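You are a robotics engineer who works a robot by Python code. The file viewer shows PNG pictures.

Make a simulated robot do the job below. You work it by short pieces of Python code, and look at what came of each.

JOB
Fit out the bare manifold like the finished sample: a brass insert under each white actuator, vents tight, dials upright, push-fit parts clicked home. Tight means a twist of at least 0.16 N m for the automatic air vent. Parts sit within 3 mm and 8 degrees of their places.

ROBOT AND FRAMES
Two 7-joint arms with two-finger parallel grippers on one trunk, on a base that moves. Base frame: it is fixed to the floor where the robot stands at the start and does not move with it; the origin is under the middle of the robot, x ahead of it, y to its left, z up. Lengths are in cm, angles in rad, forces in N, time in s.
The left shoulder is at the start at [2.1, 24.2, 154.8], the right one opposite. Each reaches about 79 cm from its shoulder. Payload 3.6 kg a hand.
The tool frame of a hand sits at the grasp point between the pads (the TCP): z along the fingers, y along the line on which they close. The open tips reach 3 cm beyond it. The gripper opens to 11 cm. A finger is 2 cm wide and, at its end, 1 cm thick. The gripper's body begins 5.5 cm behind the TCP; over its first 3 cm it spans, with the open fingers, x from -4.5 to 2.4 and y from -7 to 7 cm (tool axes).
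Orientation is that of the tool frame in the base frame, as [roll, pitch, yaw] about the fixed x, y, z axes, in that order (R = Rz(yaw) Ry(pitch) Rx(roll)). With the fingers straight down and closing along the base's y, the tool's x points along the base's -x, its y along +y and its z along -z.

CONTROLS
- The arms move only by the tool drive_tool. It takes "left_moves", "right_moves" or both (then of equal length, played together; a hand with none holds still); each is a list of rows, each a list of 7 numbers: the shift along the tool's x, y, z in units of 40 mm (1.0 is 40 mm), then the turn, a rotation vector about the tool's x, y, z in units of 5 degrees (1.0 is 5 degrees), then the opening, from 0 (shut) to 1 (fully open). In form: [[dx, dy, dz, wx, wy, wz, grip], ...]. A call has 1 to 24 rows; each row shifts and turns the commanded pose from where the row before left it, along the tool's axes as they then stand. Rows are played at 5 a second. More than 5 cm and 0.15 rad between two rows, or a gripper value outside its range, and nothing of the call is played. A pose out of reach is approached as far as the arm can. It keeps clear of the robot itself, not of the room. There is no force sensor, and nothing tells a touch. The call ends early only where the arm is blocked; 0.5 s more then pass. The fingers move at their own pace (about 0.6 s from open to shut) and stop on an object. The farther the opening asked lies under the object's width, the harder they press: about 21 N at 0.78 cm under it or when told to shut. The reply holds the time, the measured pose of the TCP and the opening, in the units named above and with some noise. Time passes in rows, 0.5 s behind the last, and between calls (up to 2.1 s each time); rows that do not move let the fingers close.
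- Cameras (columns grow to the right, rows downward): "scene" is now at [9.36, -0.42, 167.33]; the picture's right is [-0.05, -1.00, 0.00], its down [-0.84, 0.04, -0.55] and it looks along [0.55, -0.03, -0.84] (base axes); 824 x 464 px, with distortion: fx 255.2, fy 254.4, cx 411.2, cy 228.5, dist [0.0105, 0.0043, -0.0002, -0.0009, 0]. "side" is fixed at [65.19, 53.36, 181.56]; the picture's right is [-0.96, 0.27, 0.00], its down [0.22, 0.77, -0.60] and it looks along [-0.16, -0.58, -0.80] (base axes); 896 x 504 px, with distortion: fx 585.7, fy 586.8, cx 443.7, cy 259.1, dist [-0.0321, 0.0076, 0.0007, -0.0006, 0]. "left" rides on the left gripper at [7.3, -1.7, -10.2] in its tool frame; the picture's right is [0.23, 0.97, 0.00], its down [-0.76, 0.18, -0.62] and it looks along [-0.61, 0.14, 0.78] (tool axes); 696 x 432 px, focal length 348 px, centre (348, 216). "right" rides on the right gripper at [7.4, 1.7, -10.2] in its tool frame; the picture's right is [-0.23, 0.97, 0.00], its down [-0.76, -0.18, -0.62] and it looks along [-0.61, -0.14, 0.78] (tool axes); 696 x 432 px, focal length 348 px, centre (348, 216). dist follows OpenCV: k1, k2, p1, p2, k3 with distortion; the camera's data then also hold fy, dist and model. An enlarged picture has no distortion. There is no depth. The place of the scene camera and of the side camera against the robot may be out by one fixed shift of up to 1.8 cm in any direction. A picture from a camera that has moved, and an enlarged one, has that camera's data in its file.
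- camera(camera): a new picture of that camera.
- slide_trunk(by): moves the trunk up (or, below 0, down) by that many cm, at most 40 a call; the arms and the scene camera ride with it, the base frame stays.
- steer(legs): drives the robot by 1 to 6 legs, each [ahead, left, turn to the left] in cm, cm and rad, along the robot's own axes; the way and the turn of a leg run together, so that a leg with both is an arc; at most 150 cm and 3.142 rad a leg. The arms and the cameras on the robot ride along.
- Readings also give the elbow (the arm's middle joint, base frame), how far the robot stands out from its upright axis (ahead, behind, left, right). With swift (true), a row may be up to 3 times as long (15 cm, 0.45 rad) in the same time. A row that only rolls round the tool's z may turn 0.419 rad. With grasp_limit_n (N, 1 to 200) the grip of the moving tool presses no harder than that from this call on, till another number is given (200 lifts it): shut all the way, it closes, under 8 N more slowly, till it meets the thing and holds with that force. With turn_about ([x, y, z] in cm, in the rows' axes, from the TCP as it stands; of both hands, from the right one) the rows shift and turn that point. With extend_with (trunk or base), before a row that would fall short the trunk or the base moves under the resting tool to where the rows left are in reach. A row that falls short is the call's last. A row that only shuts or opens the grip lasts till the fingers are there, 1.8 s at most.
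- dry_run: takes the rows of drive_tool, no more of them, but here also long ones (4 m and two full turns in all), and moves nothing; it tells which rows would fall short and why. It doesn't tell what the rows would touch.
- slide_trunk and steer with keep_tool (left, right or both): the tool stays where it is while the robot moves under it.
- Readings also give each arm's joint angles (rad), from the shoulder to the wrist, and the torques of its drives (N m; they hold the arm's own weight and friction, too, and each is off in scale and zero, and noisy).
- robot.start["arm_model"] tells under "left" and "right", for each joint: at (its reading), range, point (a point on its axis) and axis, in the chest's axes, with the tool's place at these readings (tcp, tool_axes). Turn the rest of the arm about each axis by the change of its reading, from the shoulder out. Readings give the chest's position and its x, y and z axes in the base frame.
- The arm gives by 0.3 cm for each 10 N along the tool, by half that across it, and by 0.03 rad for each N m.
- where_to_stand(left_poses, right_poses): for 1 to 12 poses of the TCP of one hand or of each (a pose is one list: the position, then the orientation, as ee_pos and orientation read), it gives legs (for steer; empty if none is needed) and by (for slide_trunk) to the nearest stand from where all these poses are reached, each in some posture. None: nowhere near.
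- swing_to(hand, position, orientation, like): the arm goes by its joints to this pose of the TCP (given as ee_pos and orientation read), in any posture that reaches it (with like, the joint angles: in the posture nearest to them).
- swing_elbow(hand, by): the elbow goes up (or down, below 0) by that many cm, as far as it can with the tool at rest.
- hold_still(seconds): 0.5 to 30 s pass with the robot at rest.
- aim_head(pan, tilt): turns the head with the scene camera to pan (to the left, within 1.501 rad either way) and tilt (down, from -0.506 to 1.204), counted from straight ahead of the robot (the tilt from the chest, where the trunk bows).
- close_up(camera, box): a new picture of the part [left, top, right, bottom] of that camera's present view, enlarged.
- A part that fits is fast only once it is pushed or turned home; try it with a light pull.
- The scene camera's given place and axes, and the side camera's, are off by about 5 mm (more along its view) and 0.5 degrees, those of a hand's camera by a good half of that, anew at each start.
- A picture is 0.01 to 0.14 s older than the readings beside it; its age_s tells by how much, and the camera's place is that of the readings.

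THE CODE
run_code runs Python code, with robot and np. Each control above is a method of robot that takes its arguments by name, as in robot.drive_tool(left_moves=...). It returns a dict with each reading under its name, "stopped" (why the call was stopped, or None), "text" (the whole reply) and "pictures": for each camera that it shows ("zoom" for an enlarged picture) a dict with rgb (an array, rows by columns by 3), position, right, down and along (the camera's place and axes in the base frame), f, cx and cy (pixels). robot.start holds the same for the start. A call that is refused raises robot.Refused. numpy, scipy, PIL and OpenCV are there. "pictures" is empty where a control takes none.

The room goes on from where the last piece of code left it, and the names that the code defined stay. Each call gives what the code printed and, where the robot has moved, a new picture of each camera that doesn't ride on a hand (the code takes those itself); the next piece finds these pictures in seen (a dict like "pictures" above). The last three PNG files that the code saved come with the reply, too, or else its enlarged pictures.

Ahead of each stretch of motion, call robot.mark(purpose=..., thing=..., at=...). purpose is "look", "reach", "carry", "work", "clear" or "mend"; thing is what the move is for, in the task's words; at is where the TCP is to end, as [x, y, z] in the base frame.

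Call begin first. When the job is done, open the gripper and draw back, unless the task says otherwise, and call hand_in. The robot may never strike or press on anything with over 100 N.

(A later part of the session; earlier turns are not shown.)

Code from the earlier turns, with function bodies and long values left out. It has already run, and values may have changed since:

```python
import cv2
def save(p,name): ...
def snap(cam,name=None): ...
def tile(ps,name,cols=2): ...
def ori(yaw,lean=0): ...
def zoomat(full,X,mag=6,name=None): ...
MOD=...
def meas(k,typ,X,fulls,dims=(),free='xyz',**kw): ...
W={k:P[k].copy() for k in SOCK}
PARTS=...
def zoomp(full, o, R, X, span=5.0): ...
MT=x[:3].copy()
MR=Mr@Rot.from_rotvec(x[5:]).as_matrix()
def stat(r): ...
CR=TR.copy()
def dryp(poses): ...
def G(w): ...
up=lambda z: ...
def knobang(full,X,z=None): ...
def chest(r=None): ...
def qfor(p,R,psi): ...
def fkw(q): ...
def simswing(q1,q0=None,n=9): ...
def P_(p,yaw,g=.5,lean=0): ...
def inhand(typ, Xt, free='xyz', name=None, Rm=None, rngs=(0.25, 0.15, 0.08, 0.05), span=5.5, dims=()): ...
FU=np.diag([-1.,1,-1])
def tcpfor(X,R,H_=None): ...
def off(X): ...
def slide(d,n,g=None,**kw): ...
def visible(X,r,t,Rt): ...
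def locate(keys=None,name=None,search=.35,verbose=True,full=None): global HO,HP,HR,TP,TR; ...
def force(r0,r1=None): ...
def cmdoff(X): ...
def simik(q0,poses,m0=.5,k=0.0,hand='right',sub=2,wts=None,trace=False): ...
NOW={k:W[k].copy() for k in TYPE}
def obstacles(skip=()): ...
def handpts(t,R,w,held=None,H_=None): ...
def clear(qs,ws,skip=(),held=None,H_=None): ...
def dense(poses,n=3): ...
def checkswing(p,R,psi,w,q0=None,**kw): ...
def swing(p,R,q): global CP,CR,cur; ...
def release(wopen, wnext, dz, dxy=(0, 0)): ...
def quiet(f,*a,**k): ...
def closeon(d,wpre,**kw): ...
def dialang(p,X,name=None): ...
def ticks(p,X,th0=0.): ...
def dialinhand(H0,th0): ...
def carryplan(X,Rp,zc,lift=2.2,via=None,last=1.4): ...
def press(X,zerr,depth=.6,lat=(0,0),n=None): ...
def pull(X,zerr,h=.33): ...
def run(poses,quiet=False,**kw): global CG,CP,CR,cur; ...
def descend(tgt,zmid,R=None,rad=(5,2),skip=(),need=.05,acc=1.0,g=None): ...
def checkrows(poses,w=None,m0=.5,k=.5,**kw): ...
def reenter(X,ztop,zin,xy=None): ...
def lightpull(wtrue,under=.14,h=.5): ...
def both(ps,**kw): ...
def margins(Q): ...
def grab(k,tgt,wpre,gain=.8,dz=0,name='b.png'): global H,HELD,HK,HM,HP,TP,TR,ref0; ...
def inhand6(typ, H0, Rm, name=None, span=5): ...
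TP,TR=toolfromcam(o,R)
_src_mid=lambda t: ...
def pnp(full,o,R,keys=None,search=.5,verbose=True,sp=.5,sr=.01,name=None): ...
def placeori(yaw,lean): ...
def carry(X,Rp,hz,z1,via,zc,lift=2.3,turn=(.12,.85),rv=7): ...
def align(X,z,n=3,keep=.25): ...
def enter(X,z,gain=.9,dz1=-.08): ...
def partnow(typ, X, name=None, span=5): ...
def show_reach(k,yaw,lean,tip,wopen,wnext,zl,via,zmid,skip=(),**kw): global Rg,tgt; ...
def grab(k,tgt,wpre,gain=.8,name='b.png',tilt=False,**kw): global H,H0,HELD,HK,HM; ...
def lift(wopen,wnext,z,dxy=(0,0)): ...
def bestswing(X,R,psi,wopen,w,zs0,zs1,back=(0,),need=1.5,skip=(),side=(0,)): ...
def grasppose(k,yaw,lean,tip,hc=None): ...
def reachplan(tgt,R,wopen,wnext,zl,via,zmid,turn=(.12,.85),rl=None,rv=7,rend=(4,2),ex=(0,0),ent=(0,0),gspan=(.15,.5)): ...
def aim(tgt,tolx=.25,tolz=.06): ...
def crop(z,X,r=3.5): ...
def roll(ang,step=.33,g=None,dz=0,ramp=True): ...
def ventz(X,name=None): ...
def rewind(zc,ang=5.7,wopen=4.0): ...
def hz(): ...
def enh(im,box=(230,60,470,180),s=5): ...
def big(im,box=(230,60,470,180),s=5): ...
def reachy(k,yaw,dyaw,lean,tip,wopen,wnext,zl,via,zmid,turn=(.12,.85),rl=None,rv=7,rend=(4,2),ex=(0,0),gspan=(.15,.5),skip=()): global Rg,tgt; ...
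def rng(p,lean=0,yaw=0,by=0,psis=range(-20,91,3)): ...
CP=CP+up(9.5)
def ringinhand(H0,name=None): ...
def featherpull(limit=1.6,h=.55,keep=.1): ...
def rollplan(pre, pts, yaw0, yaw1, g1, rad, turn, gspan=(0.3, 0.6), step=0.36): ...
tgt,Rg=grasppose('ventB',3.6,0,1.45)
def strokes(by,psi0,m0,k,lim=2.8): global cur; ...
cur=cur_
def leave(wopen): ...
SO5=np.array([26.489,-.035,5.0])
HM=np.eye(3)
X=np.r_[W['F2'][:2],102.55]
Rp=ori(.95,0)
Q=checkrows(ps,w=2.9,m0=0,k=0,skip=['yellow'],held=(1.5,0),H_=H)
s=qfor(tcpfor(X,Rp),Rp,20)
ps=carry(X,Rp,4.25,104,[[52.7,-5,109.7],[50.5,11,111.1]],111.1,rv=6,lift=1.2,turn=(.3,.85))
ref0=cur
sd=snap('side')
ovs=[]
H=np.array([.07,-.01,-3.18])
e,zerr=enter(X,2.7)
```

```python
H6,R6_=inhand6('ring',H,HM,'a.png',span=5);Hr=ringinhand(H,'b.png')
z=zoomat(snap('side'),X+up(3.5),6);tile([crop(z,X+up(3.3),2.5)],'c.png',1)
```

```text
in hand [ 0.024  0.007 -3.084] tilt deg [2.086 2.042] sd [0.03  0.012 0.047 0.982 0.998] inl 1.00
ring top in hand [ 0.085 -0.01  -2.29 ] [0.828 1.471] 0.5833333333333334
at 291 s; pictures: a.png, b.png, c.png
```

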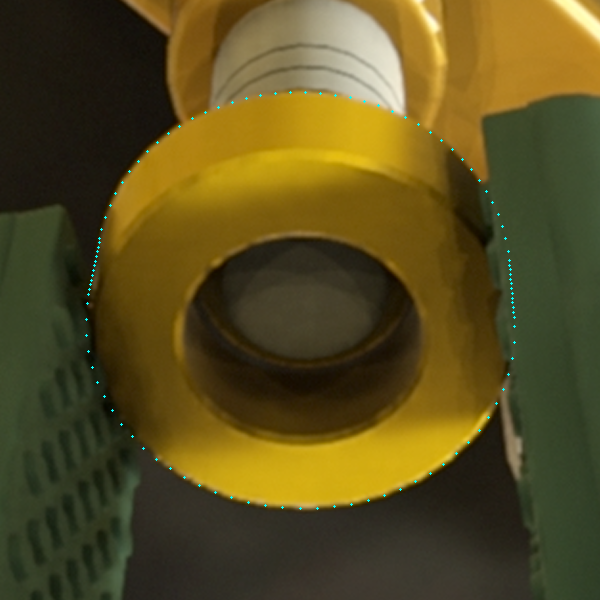

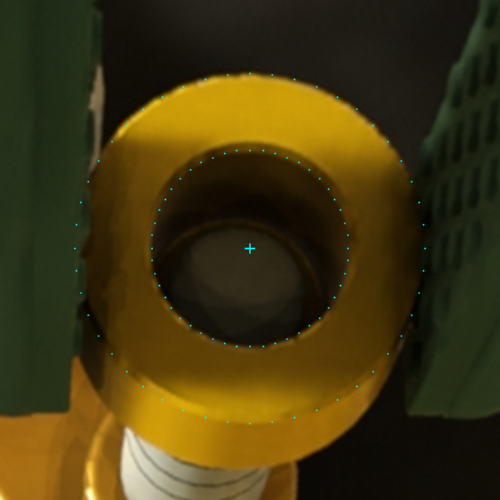

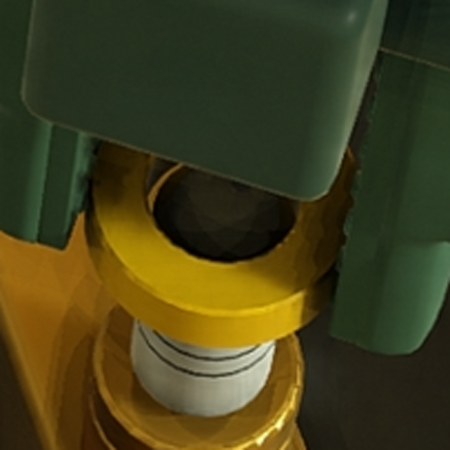

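```python
robot.mark(purpose='mend',thing='yellow ring',at=[float(a) for a in tcpfor(X+up(2.7),Rp)])
c=CP+[-.075,-.05,.6]
run([(CP+[-.03,-.02,.4],CR,0.),(c,CR,0.),(c+up(-.15),CR,0.),(c+up(-.4),CR,0.),(c+up(-.65),CR,0.)],quiet=True)
locate(verbose=False,full='a.png');e=off(X);print(e,cmdoff(X),force(ref0))
```

```text
tool by camera [ 46.564  17.044 108.472] tilt [ 0.165 -0.074] yaw 0.9472 | -reading [-0.026 -0.256  0.072] | -command [-0.009  0.015  0.042]
[-0.039  0.004  2.742] [-0.039 -0.007  2.7  ] [ 0.459  0.35  -1.442]
at 292 s; pictures: scene, side, a.png
```

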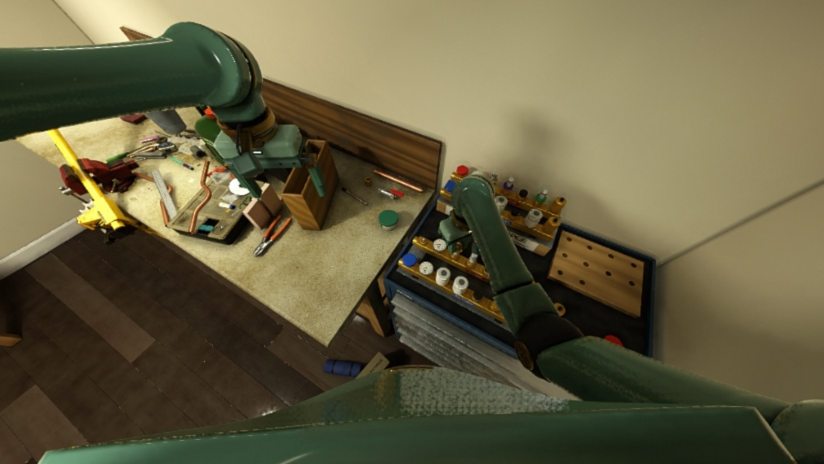

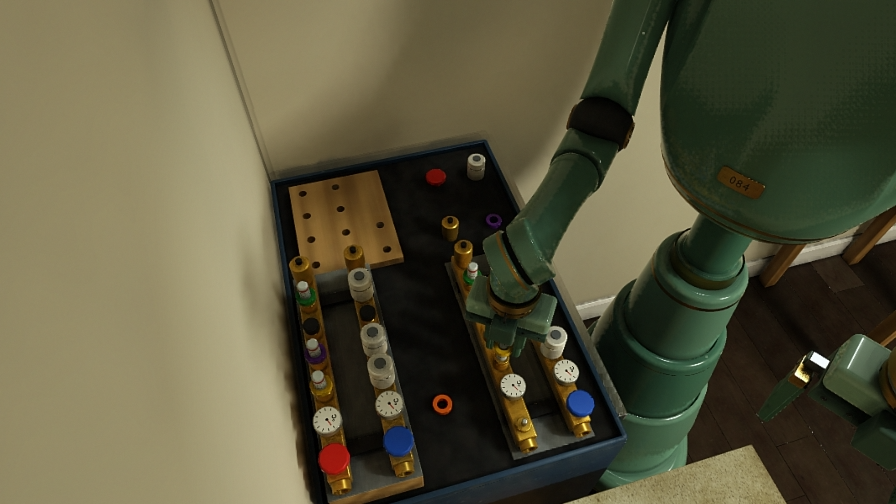

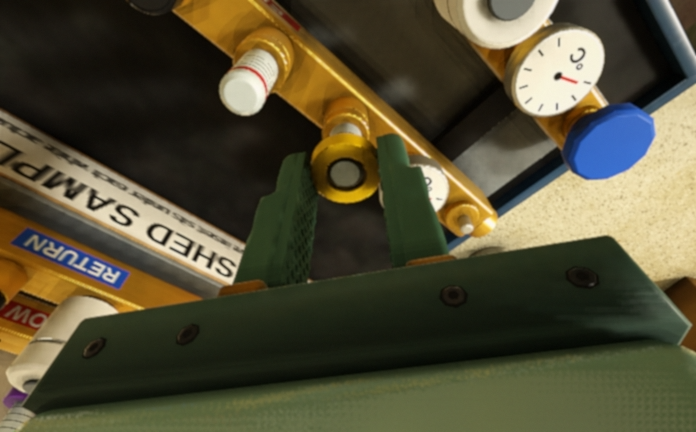

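```python
robot.mark(purpose='work',thing='yellow ring',at=[float(a) for a in tcpfor(X,Rp)])
press(X,0.,depth=.65,lat=(.01,0),n=8)
partnow('ring',X,'a.png',span=6)
sd=snap('side');ims=[]
for nm,P_k in(('red',W['red']+up(2.15)),('sample red',W['F0']+SO5+up(2.15)),('sample blue',W['R0']+SO5+up(2.15)),('my blue',W['R0']+up(2.15))):
    a_,amp,im=knobang(sd,P_k);print(nm,round(a_,1),round(amp,3));ims.append(im)
tile(ims,'b.png',4)
```

```text
pnp ['dR1', 'mF3'] rms 0.24 sd [0.029 0.028 0.026]
tool by camera [ 46.631  17.026 105.672] tilt [0.45  0.165] yaw 0.9488 | -reading [-0.089 -0.104  0.162] | -command [ 0.047 -0.004  0.592]
PRESS off [ 0.043 -0.001 -0.057] F [  1.746   1.69  -15.745] w 2.87
PART above seat 0.015 [0.31]
red -7.4 0.027
sample red -0.4 0.027
sample blue -0.4 0.027
my blue 0.5 0.025
at 294 s; pictures: scene, side, a.png, b.png
```

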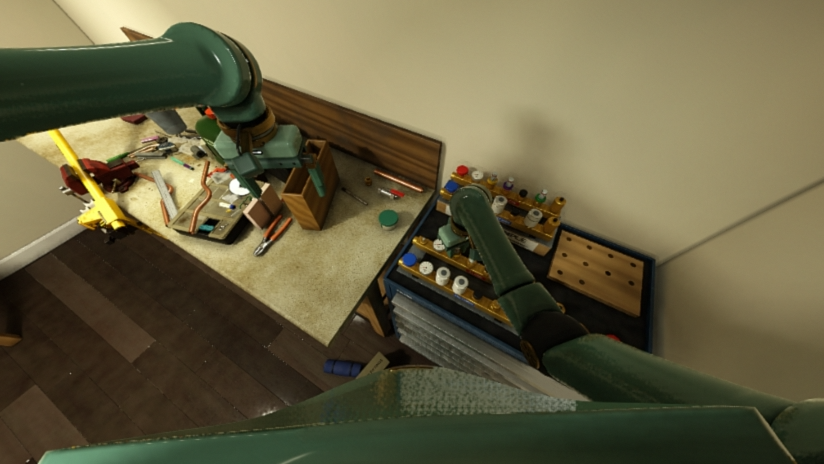

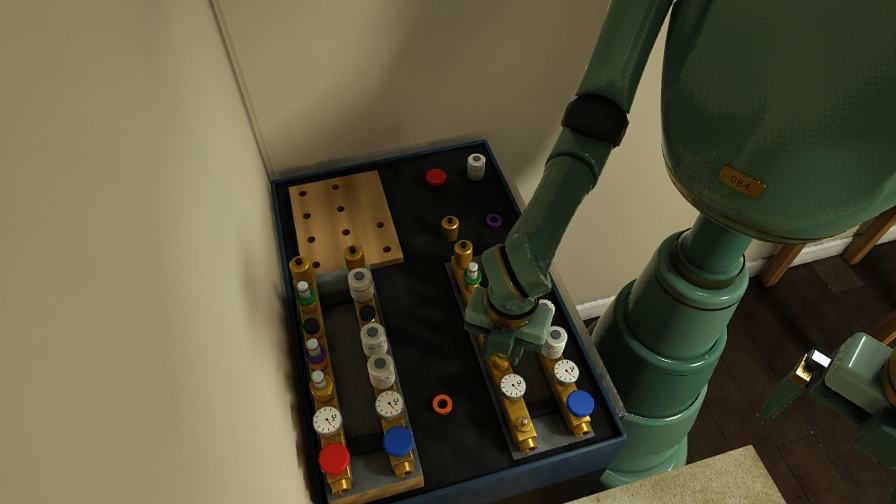

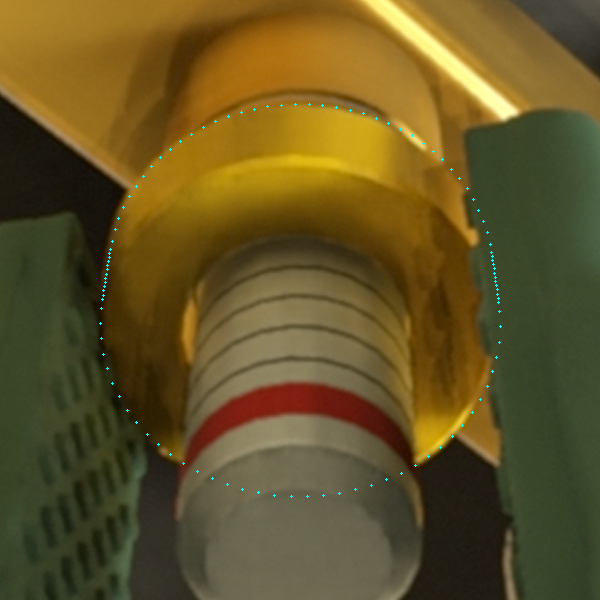

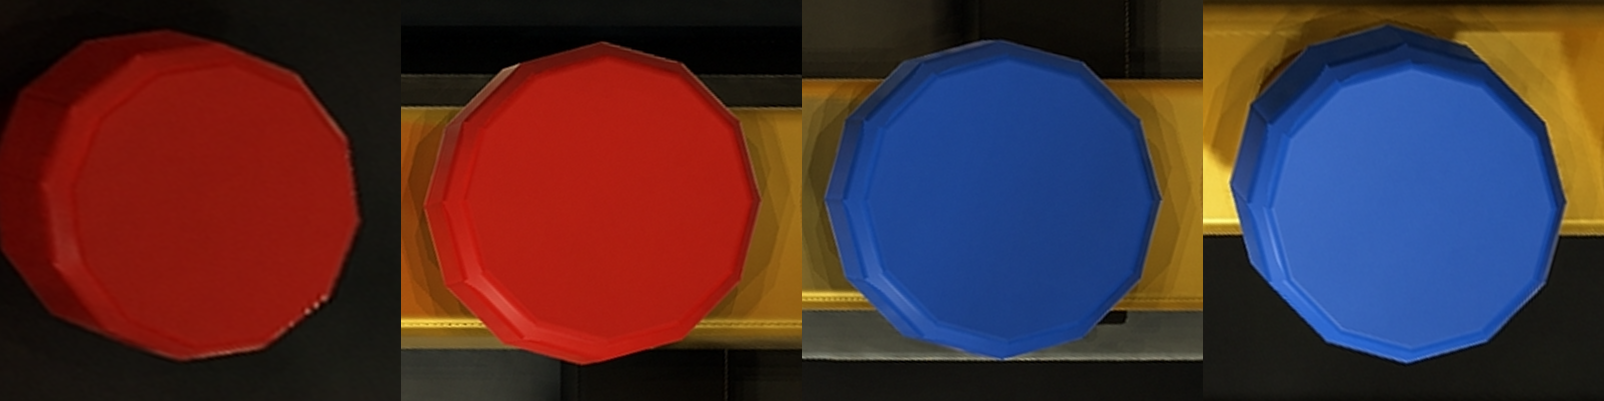

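```python
NOW['yellow']=X.copy();PARTS['rF2']=(X+up(.02),'ring');HELD=None
ps=show_reach('red',np.radians(7.6),.1,1.0,3.9,5.2,111.0,[[46.3,-8,110.8]],105,rend=(5,3),rv=6,rl=(1.7,3),turn=(.15,.75),skip=['yellow','m1'])
print(np.array([p[0] for p in ps]))
```

```text
psi [2, 0, -4, -5, -3, 3, 14, 27, 31] q end [-0.313  0.208  0.623  1.632  0.869 -1.668  0.34 ] elbow [ 14.465 -24.92  124.109] min elbow y -25.1 min margin 0.28
  clearance [('mat', (1.0, 53, 8)), ('F2', (1.19, 0, 39)), ('dial2', (1.27, 3, 25)), ('ventA', (1.66, 31, 25)), ('m2', (1.69, 0, 9))]
dry 18 every row is in reach
[[ 46.584  17.029 105.672]
 [ 46.584  17.029 106.353]
 [ 46.584  17.029 108.294]
 [ 46.58   16.725 110.207]
 [ 46.557  14.712 110.956]
 [ 46.518  11.253 110.954]
 [ 46.471   7.116 110.921]
 [ 46.424   2.978 110.888]
 [ 46.378  -1.16  110.855]
 [ 46.3    -5.292 110.689]
 [ 46.129  -9.384 110.108]
 [ 45.863 -13.389 109.109]
 [ 45.544 -17.327 107.877]
 [ 45.225 -21.264 106.643]
 [ 44.939 -24.795 105.056]
 [ 44.807 -26.417 102.801]
 [ 44.8   -26.508 100.866]
 [ 44.8   -26.508 100.185]]
at 294 s; pictures: scene, side
```

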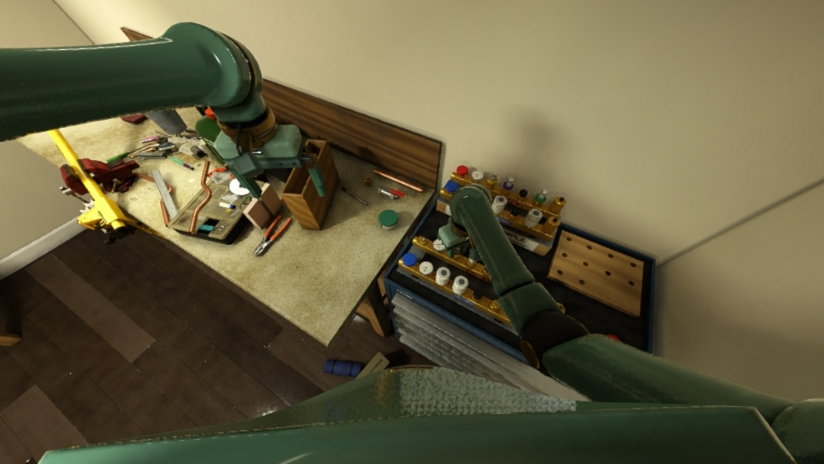

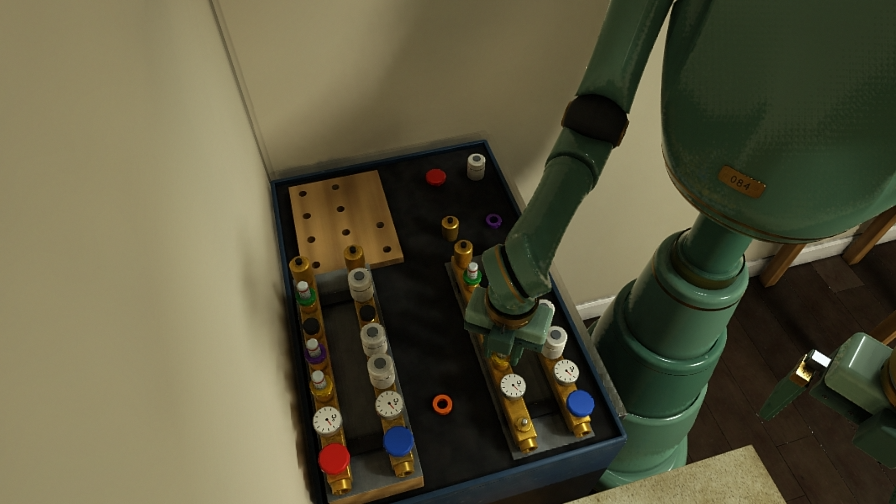

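```python
Q=simik(cur['right_joint angles'],ps,0,0);print(Q[:,5].min());Q2=simik(cur['right_joint angles'],ps,.4,.5);print(min(fkw(q)[2][1] for q in Q2))
assert min(fkw(q)[2][1] for q in Q2)>-28.6
robot.mark(purpose='reach',thing='red knob',at=[float(a) for a in tgt])
run(ps,grasp_limit_n=200)
locate(full='a.png',name='b.png');print('err',TP-tgt)
sd=snap('side');ovs=[];meas('y','ring',X,[sd],free='z',rngs=(.12,.08,.05));tile(ovs,'c.png',2)
```

```text
-2.411621512044875
-28.094562917076846
t 297.8 pos [44.86, -26.24, 99.78] ori [-3.14, 0.099, -3.008] w 5.2 elbow [14.65, -24.64, 123.8] psi 32 
  q [-0.319, 0.208, 0.621, 1.63, 0.867, -1.658, 0.337] tau [1.37, 6.41, 3.02, 5.98, 0.13, 0.17, 0.04] chest [1.72, 5.41, 153.45] stopped None
pnp ['red'] rms 0.17 sd [0.075 0.032 0.093]
tool by camera [ 44.778 -26.426 100.001] tilt [5.759 0.725] yaw 0.1321 | -reading [-0.082 -0.186  0.221] | -command [-0.022  0.083 -0.184]
err [-0.022  0.083 -0.184]
y [ 46.661  17.087 102.494] [[1.5, 0.0, 0.9, 0.08]] [0.39]
at 298 s; pictures: scene, side, b.png, a.png, c.png
```

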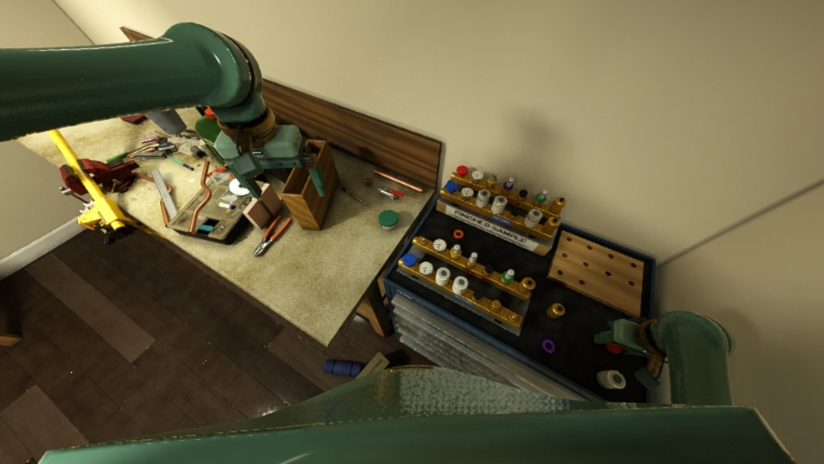

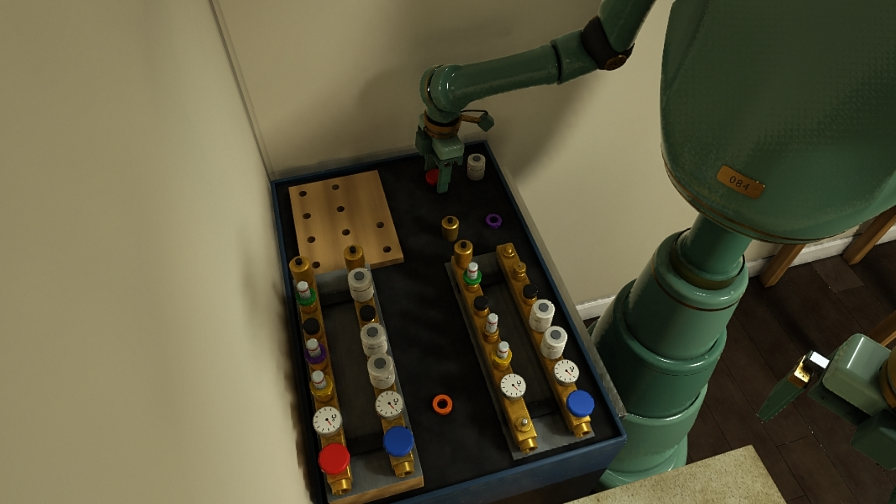

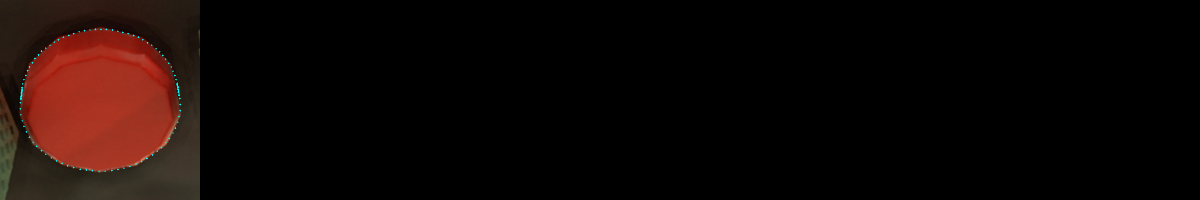

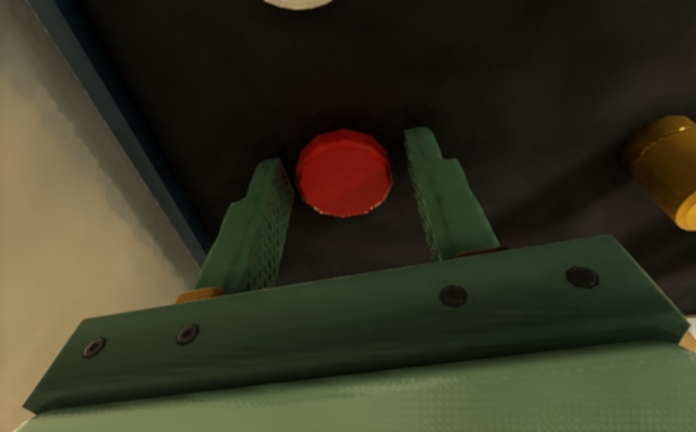

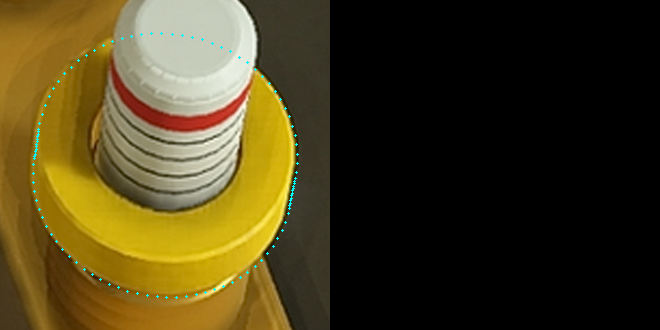

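```python
grab('red',aim(tgt+up(-.1),tolz=.15),4.9)
H6,R6_=inhand6('knob',H,HM,'c.png',span=6)
z=zoomp(HP,FU@MT,FU@MR,H+HM@up(2.1),5.5);
X=W['F0'].copy();Rp=placeori(np.radians(44.6),.1)
ps=carry(X,Rp,1.85,105,[[52.3,-6,108.5],[52.3,21,108.3]],108,rv=7,lift=1.5,turn=(.3,.9))
Q=checkrows(ps,w=3.9,m0=0,k=0,skip=['red'],held=(2.05,0),H_=H);dryp(ps)
print(np.c_[np.array([p[0] for p in ps]),Q[:,3],Q[:,1]])
s=qfor(tcpfor(X,Rp),Rp,10);print(s);clear([s[0]],[4.7],skip=['red'])
```

```text
NO FEATURES
tool by camera [ 44.794 -26.488 100.148] tilt [5.805 0.698] yaw 0.1314 | -reading [ 0.104 -0.138  0.198] | -command [-0.006  0.088 -0.037]
w 3.85 moved [ 0.016 -0.062  0.147] asked [ 0.    -0.067  0.   ] expected [-0.147 -0.016 -4.055] F [ 0.406  0.091 -1.388]
in hand (upright tool frame) [-0.033 -0.006 -4.055] [0.54] 
in hand [ 0.013 -0.007 -4.074] tilt deg [-1.245  0.078] sd [0.033 0.014 0.034 0.544 0.391] inl 0.84
  psi [31, 28, 17, 7, 2, 0, 0, 0, 0, 0] q end [ 0.592 -0.219 -0.316  0.891  0.498 -1.696  0.685] elbow [ 28.274   2.494 130.028] min elbow y -25.1 min margin 0.18
  clearance [('mat', (0.26, 0, 51)), ('dial2', (0.9, 51, 57)), ('F0', (1.68, 56, 56)), ('ventB', (1.95, 16, 54)), ('m1', (2.05, 40, 32))]
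dry 19 every row is in reach
[[ 44.8   -26.575 100.818   1.652   0.211]
 [ 44.83  -26.492 102.614   1.718   0.208]
 [ 45.278 -25.265 104.676   1.791   0.199]
 [ 46.317 -22.414 105.708   1.824   0.18 ]
 [ 47.661 -18.728 106.335   1.828   0.154]
 [ 49.008 -15.031 106.964   1.815   0.126]
 [ 50.337 -11.327 107.584   1.784   0.1  ]
 [ 51.384  -7.515 108.065   1.742   0.081]
 [ 52.038  -3.597 108.355   1.691   0.06 ]
 [ 52.295   0.376 108.45    1.632   0.038]
 [ 52.3     4.36  108.423   1.561   0.017]
 [ 52.3     8.344 108.394   1.471  -0.005]
 [ 52.3    12.329 108.364   1.361  -0.029]
 [ 52.211  16.311 108.331   1.229  -0.058]
 [ 51.496  20.222 108.271   1.097  -0.099]
 [ 49.682  23.649 108.167   1.007  -0.153]
 [ 47.625  25.775 107.909   0.972  -0.198]
 [ 46.496  26.928 107.191   0.921  -0.219]
 [ 46.403  27.023 106.587   0.891  -0.219]]
(array([ 0.635, -0.166, -0.467,  0.793,  0.593, -1.587,  0.712]), np.float64(0.23592178476373743), array([ 29.811,   2.03 , 130.545]))
  clearance [('dial2', (0.64, 0, 9)), ('barF', (1.38, 0, 7)), ('F1', (1.44, 0, 8)), ('F0', (1.85, 0, 39)), ('blue', (3.24, 0, 34))]
at 299 s; pictures: scene, side, a.png, b.png, c.png
```

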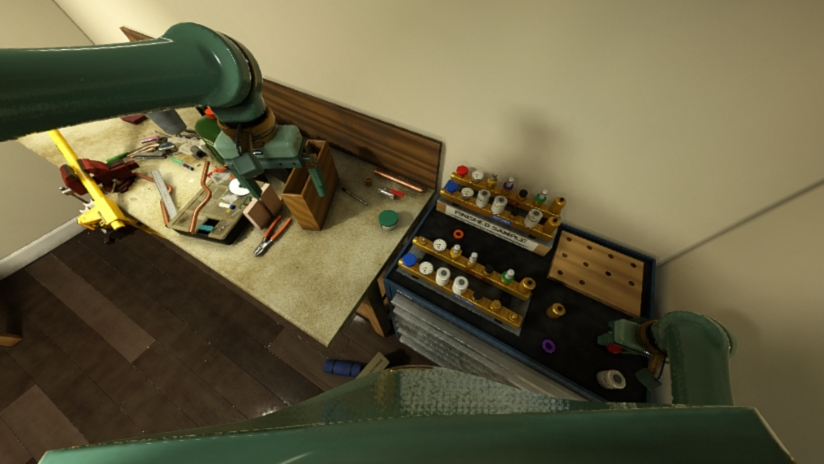

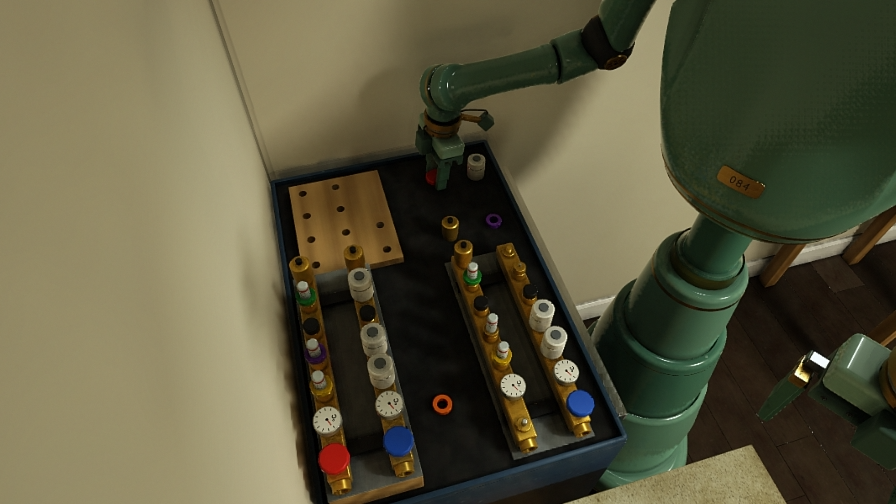

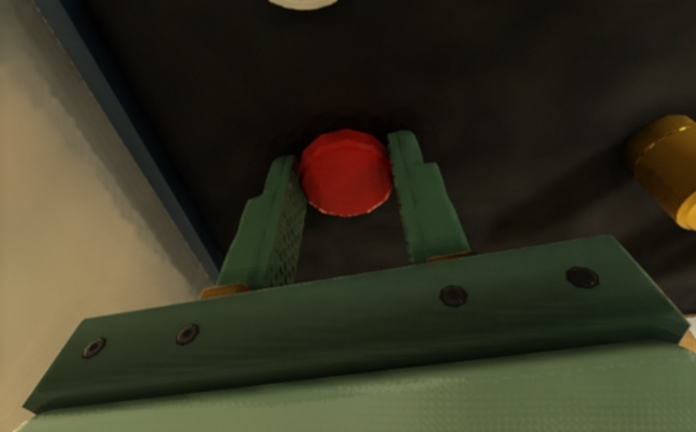

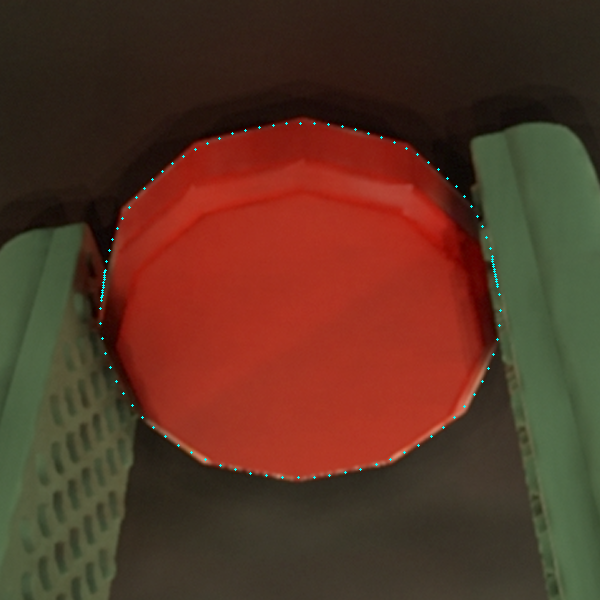

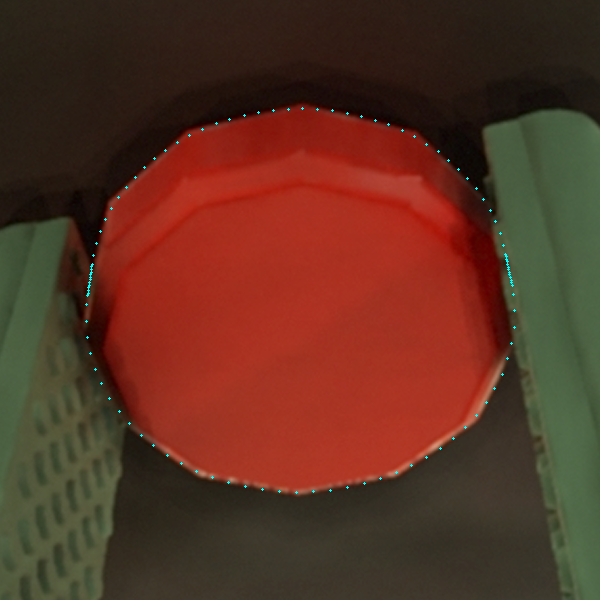

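```python
H=np.array([-.08,-.006,-3.98])
ps=carry(X,Rp,1.95,105,[[52.3,-6,108.5],[52.3,23.5,108.3]],108.2,rv=6,lift=1.5,turn=(.3,.9))
Q=checkrows(ps,w=3.9,m0=0,k=0,skip=['red'],held=(2.05,0),H_=H);dryp(ps)
robot.mark(purpose='carry',thing='red knob',at=[float(a) for a in tcpfor(X,Rp)])
run(ps);PARTS.pop('F0');locate(full='a.png',name='c.png');ref0=cur;print(off(X))
inhand('knob',H,'xy',Rm=HM,span=6)
sd=snap('side');ovs=[];meas('k','knob',X+off(X),[sd],free='xy',rngs=(.2,.12,.06));print(X+off(X));ovs.append(crop(zoomat(sd,X+up(2)),X+up(2),4));tile([cv2.resize(o,(450,450)) for o in ovs],'d.png',2)
```

```text
psi [31, 28, 17, 6, 1, 0, 0, 1, 0, 0] q end [ 0.594 -0.219 -0.316  0.888  0.499 -1.695  0.685] elbow [ 28.318   2.532 130.077] min elbow y -25.1 min margin 0.18
  clearance [('mat', (0.34, 0, 51)), ('dial2', (1.05, 56, 8)), ('F0', (1.72, 56, 56)), ('ventB', (1.93, 16, 54)), ('m1', (2.16, 39, 32))]
dry 19 every row is in reach
t 303.1 pos [46.59, 27.08, 106.58] ori [3.139, 0.106, -2.366] w 3.85 elbow [27.92, 2.73, 129.62] psi -2 
  q [0.578, -0.232, -0.278, 0.916, 0.475, -1.714, 0.672] tau [14.09, -4.94, 0.24, 6.49, 0.17, 0.1, -0.01] chest [1.76, 5.44, 153.45] stopped None
pnp ['orange', 'dF1', 'rF2'] rms 0.47 sd [0.024 0.022 0.046]
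tool by camera [ 46.589  26.981 106.815] tilt [4.168 4.252] yaw 0.7732 | -reading [-0.001 -0.099  0.235] | -command [ 0.147 -0.08   0.198]
[ 0.143 -0.066  2.148]
in hand (upright tool frame) [-0.079 -0.038 -3.98 ] [0.42] 
k [ 46.861  27.221 102.848] [[1.99, 1.35, 2.25, 0.2]] [0.43]
[ 46.826  27.216 102.848]
at 303 s; pictures: scene, side, c.png, a.png, d.png
```

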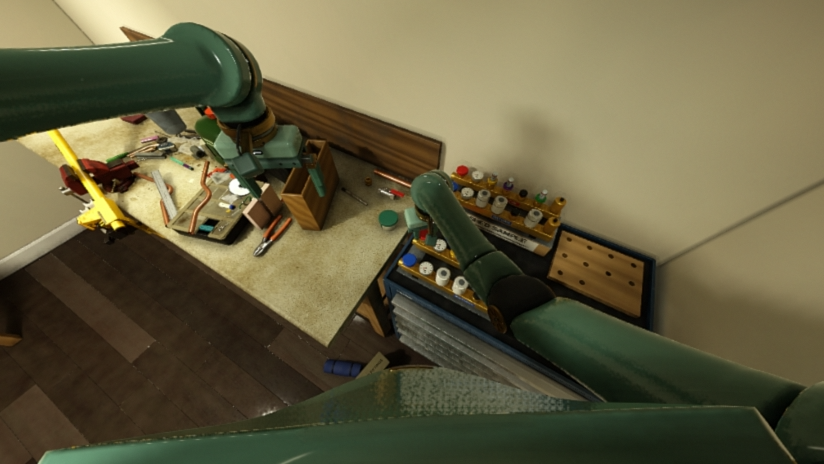

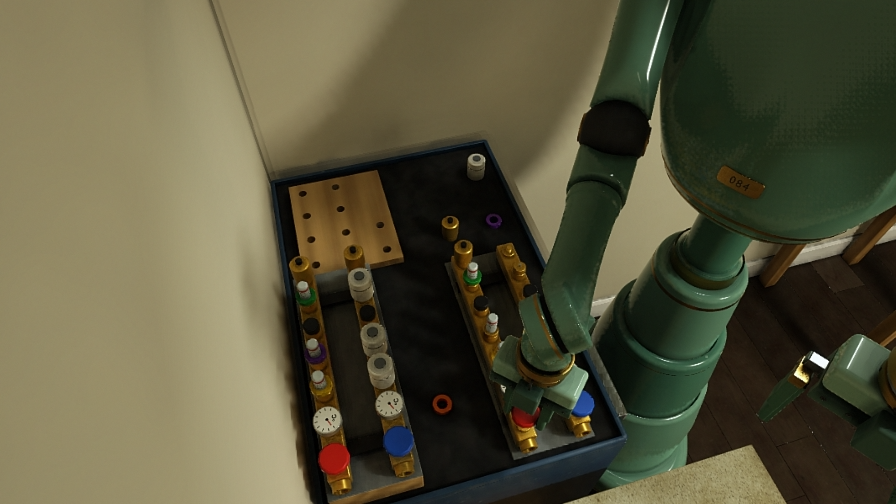

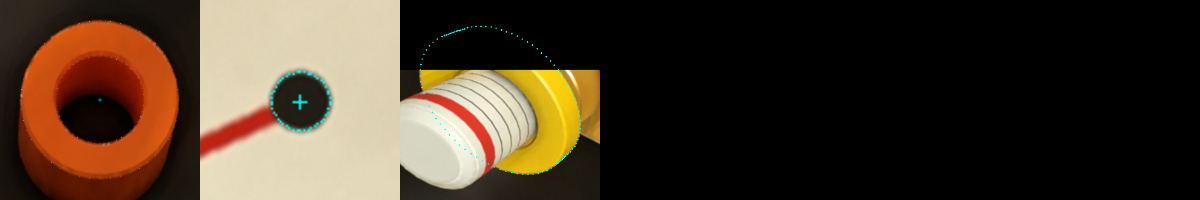

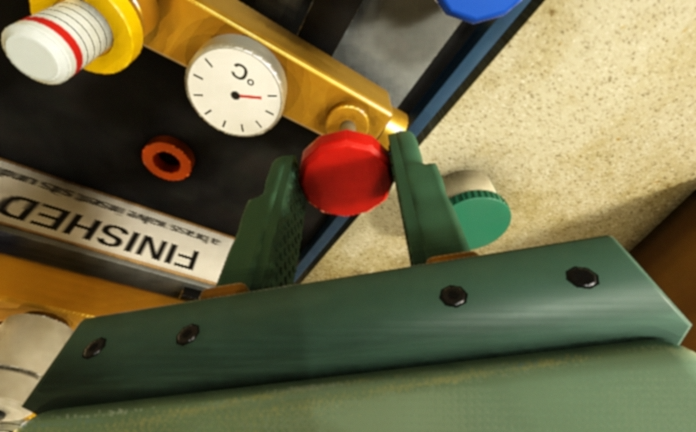

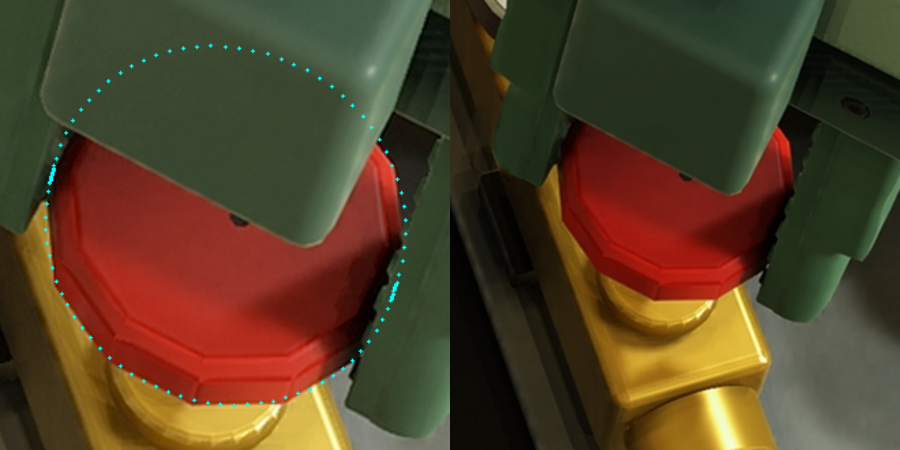

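```python
H=np.array([-.075,-.025,-3.98]);MOD['tube']=[[.8,1.72,4.32,.2]]
PARTS.pop('rF2');PARTS.pop('rF5');PARTS['tF2']=(W['F2']+up(.07),'tube');PARTS['tF5']=(W['F5']+up(.07),'tube')
locate(name='c.png')
BIAS=np.array([.03,-.02,.03])
align(X,1.42,n=4)
e,zerr=enter(X,.65,gain=.8);save(HP,'a.png')
```

```text
pnp ['orange', 'dF1', 'tF2'] rms 2.36 sd [0.03  0.025 0.071]
tool by camera [ 46.536  26.982 106.938] tilt [3.936 4.198] yaw 0.7754 | -reading [-0.054 -0.098  0.358] | -command [ 0.094 -0.079  0.32 ]
pnp ['orange', 'dF1', 'tF2'] rms 2.43 sd [0.031 0.024 0.069]
tool by camera [ 46.395  27.155 106.222] tilt [3.887 4.053] yaw 0.7764 | -reading [-0.115 -0.245  0.352] | -command [-0.004  0.059  0.237]
ALIGN from [ 0.091 -0.079  2.27 ] to [-0.053  0.084  1.554] cmd [-0.027  0.025  1.318] F [0.22  0.254 0.639]
pnp ['orange', 'dF1', 'tF2'] rms 2.55 sd [0.034 0.024 0.067]
tool by camera [ 46.394  27.076 105.478] tilt [3.851 4.26 ] yaw 0.7768 | -reading [-0.106 -0.224  0.568] | -command [-0.047  0.047  0.397]
ENTER from [-0.053  0.084  1.554] to [-0.056  0.02   0.811] cmd [ 0.016 -0.042  0.414] F [ 2.685  0.886 -4.205]
at 305 s; pictures: scene, side, c.png, a.png
```

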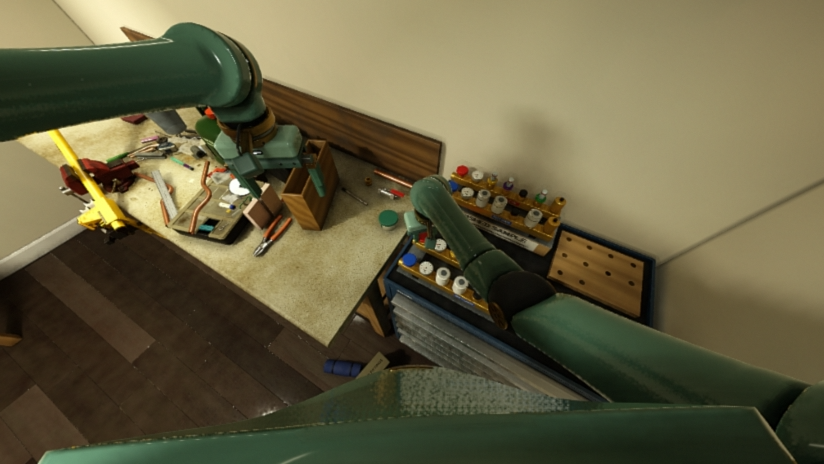

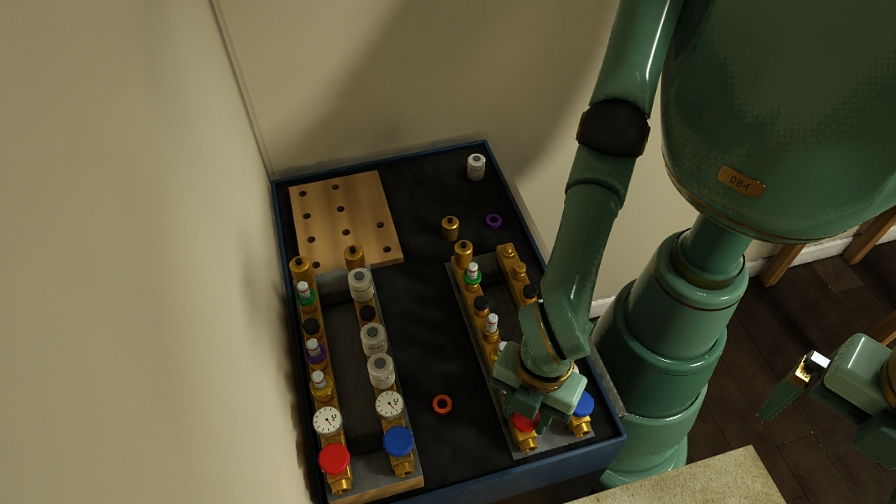

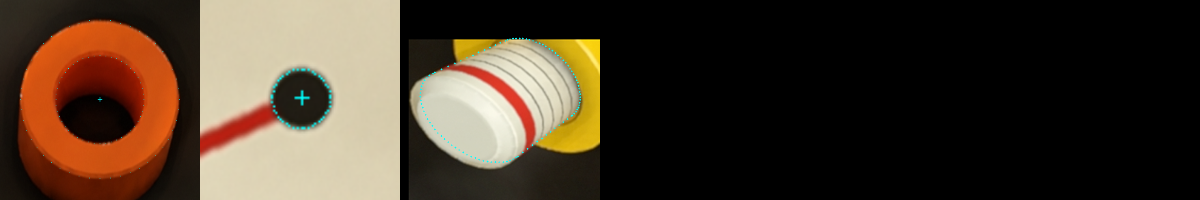

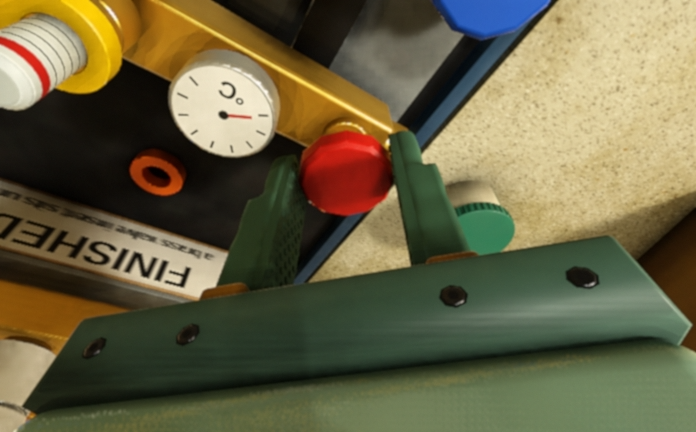

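```python
PARTS.pop('tF2');PARTS.pop('tF5')
locate(name='c.png');print(off(X),cmdoff(X));partnow('knob',X+up(.3),'a.png',span=6)
```

```text
pnp ['orange', 'dF1'] rms 0.32 sd [0.037 0.022 0.07 ]
tool by camera [ 46.479  27.074 105.337] tilt [4.051 4.284] yaw 0.7750 | -reading [-0.021 -0.226  0.427] | -command [0.038 0.046 0.256]
[0.042 0.019 0.67 ] [ 0.016 -0.042  0.414]
PART above seat 0.351 [0.32]
at 305 s; pictures: c.png, a.png
```

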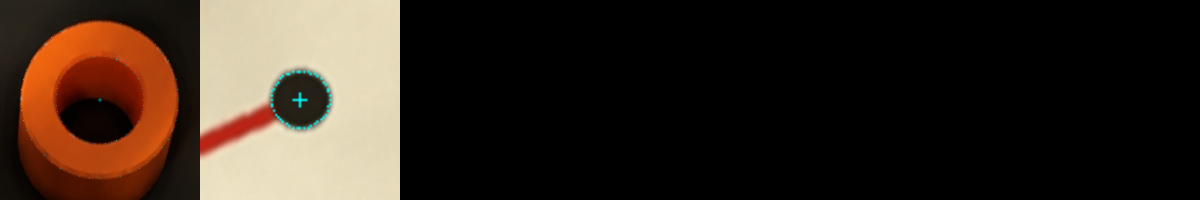

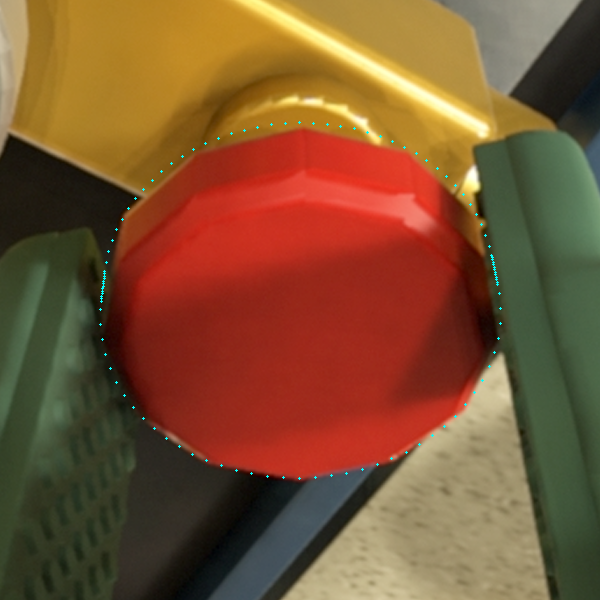

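```python
robot.mark(purpose='work',thing='red knob',at=[float(a) for a in tcpfor(X,Rp)])
press(X,.08,depth=.85);stat(cur)
partnow('knob',X,'a.png',span=6)
sd=snap('side');z1=zoomat(sd,X+up(2))
featherpull(2.0,keep=.2)
partnow('knob',X,'b.png',span=6);stat(cur)
z2=zoomat(snap('side'),X+up(2));tile([crop(z1,X+up(2),3),crop(z2,X+up(2),3)],'c.png',2)
```

```text
pnp ['orange', 'dF1'] rms 0.46 sd [0.04  0.021 0.07 ]
tool by camera [ 46.49   27.102 104.66 ] tilt [4.521 4.304] yaw 0.7726 | -reading [-0.14  -0.208  0.21 ] | -command [0.049 0.073 0.923]
PRESS off [ 0.086  0.048 -0.005] F [  5.643   6.96  -22.81 ] w 3.82
t 306.5 pos [46.63, 27.31, 104.45] ori [-3.138, 0.109, -2.365] w 3.82 elbow [28.83, 3.46, 130.61] psi 0 
  q [0.623, -0.227, -0.311, 0.766, 0.445, -1.569, 0.637] tau [8.11, -2.75, 0.69, 1.75, 0.18, 1.19, 0.0] chest [1.46, 5.29, 153.36] stopped None
PART above seat 0.261 [0.31]
pnp ['orange', 'dF1'] rms 0.41 sd [0.037 0.022 0.07 ]
tool by camera [ 46.541  27.033 104.999] tilt [4.149 4.013] yaw 0.7732 | -reading [-0.059 -0.107  0.229] | -command [ 0.1    0.004 -0.21 ]
FEATHER PULL hand rose 0.340 w 3.96 F [ 2.464 -1.97   2.232]
PART above seat 0.078 [0.56]
t 308.3 pos [46.6, 27.14, 104.77] ori [3.141, 0.099, -2.365] w 3.96 elbow [28.47, 3.1, 129.99] psi -1 
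  q [0.6, -0.227, -0.297, 0.822, 0.454, -1.62, 0.646] tau [16.38, -3.43, 0.72, 6.7, -0.53, -0.18, 0.0] chest [1.8, 5.49, 153.22] stopped None
at 308 s; pictures: scene, side, a.png, b.png, c.png
```

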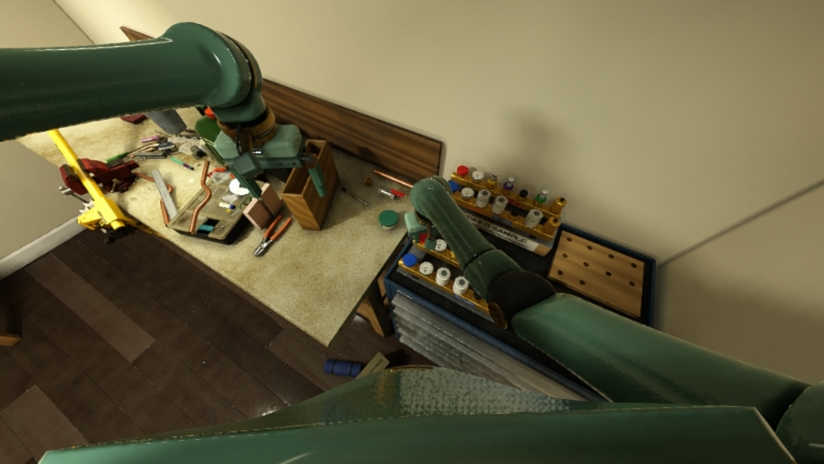

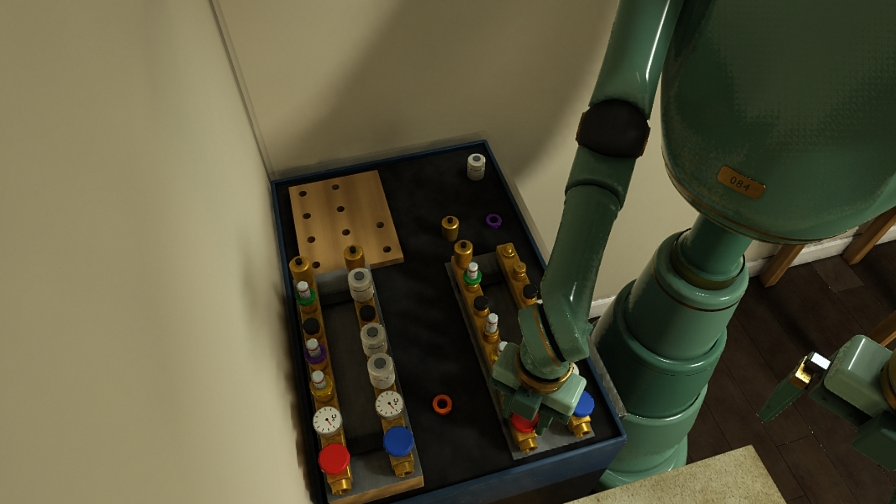

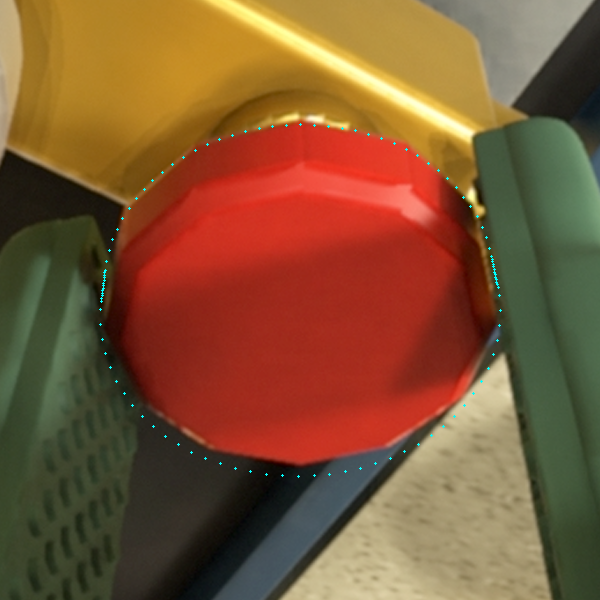

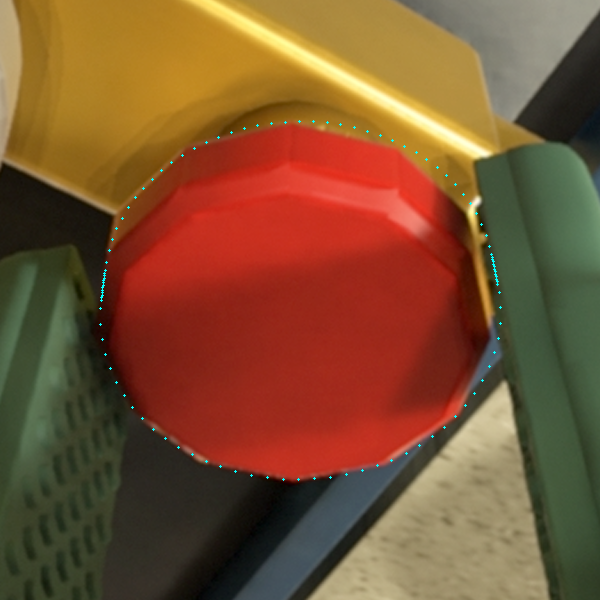

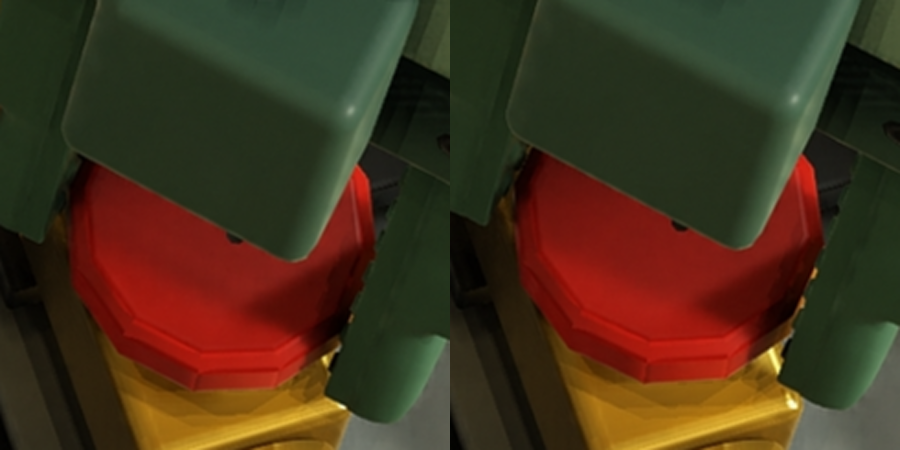

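```python
z0=TP[2];b=CP+[.07,0,-.1]
run([(b,CR,0.),(b,CR,0.),(b+up(.25),CR,0.),(b+up(.5),CR,0.)],quiet=True,grasp_limit_n=4.0)
locate(verbose=False);print('hand rose',TP[2]-z0,'w',cur['right_grip_width'],force(ref0));stat(cur)
partnow('knob',X,'b.png',span=6)
z3=zoomat(snap('side'),X+up(2));tile([crop(z2,X+up(2),3),crop(z3,X+up(2),3)],'c.png',2)
```

```text
pnp ['orange', 'dF1'] rms 0.45 sd [0.036 0.023 0.07 ]
tool by camera [ 46.611  27.065 105.289] tilt [4.146 3.86 ] yaw 0.7739 | -reading [-0.029 -0.235  0.299] | -command [ 0.099  0.037 -0.32 ]
hand rose 0.290232209651748 w 3.96 [ 1.947 -1.773  4.003]
t 309.4 pos [46.64, 27.3, 104.99] ori [-3.14, 0.099, -2.365] w 3.96 elbow [28.34, 2.96, 130.11] psi -1 
  q [0.6, -0.23, -0.291, 0.833, 0.456, -1.637, 0.651] tau [16.9, -3.68, 0.94, 7.37, -0.35, -0.13, -0.07] chest [1.82, 5.48, 153.22] stopped None
PART above seat 0.056 [0.41]
at 309 s; pictures: scene, side, b.png, c.png
```

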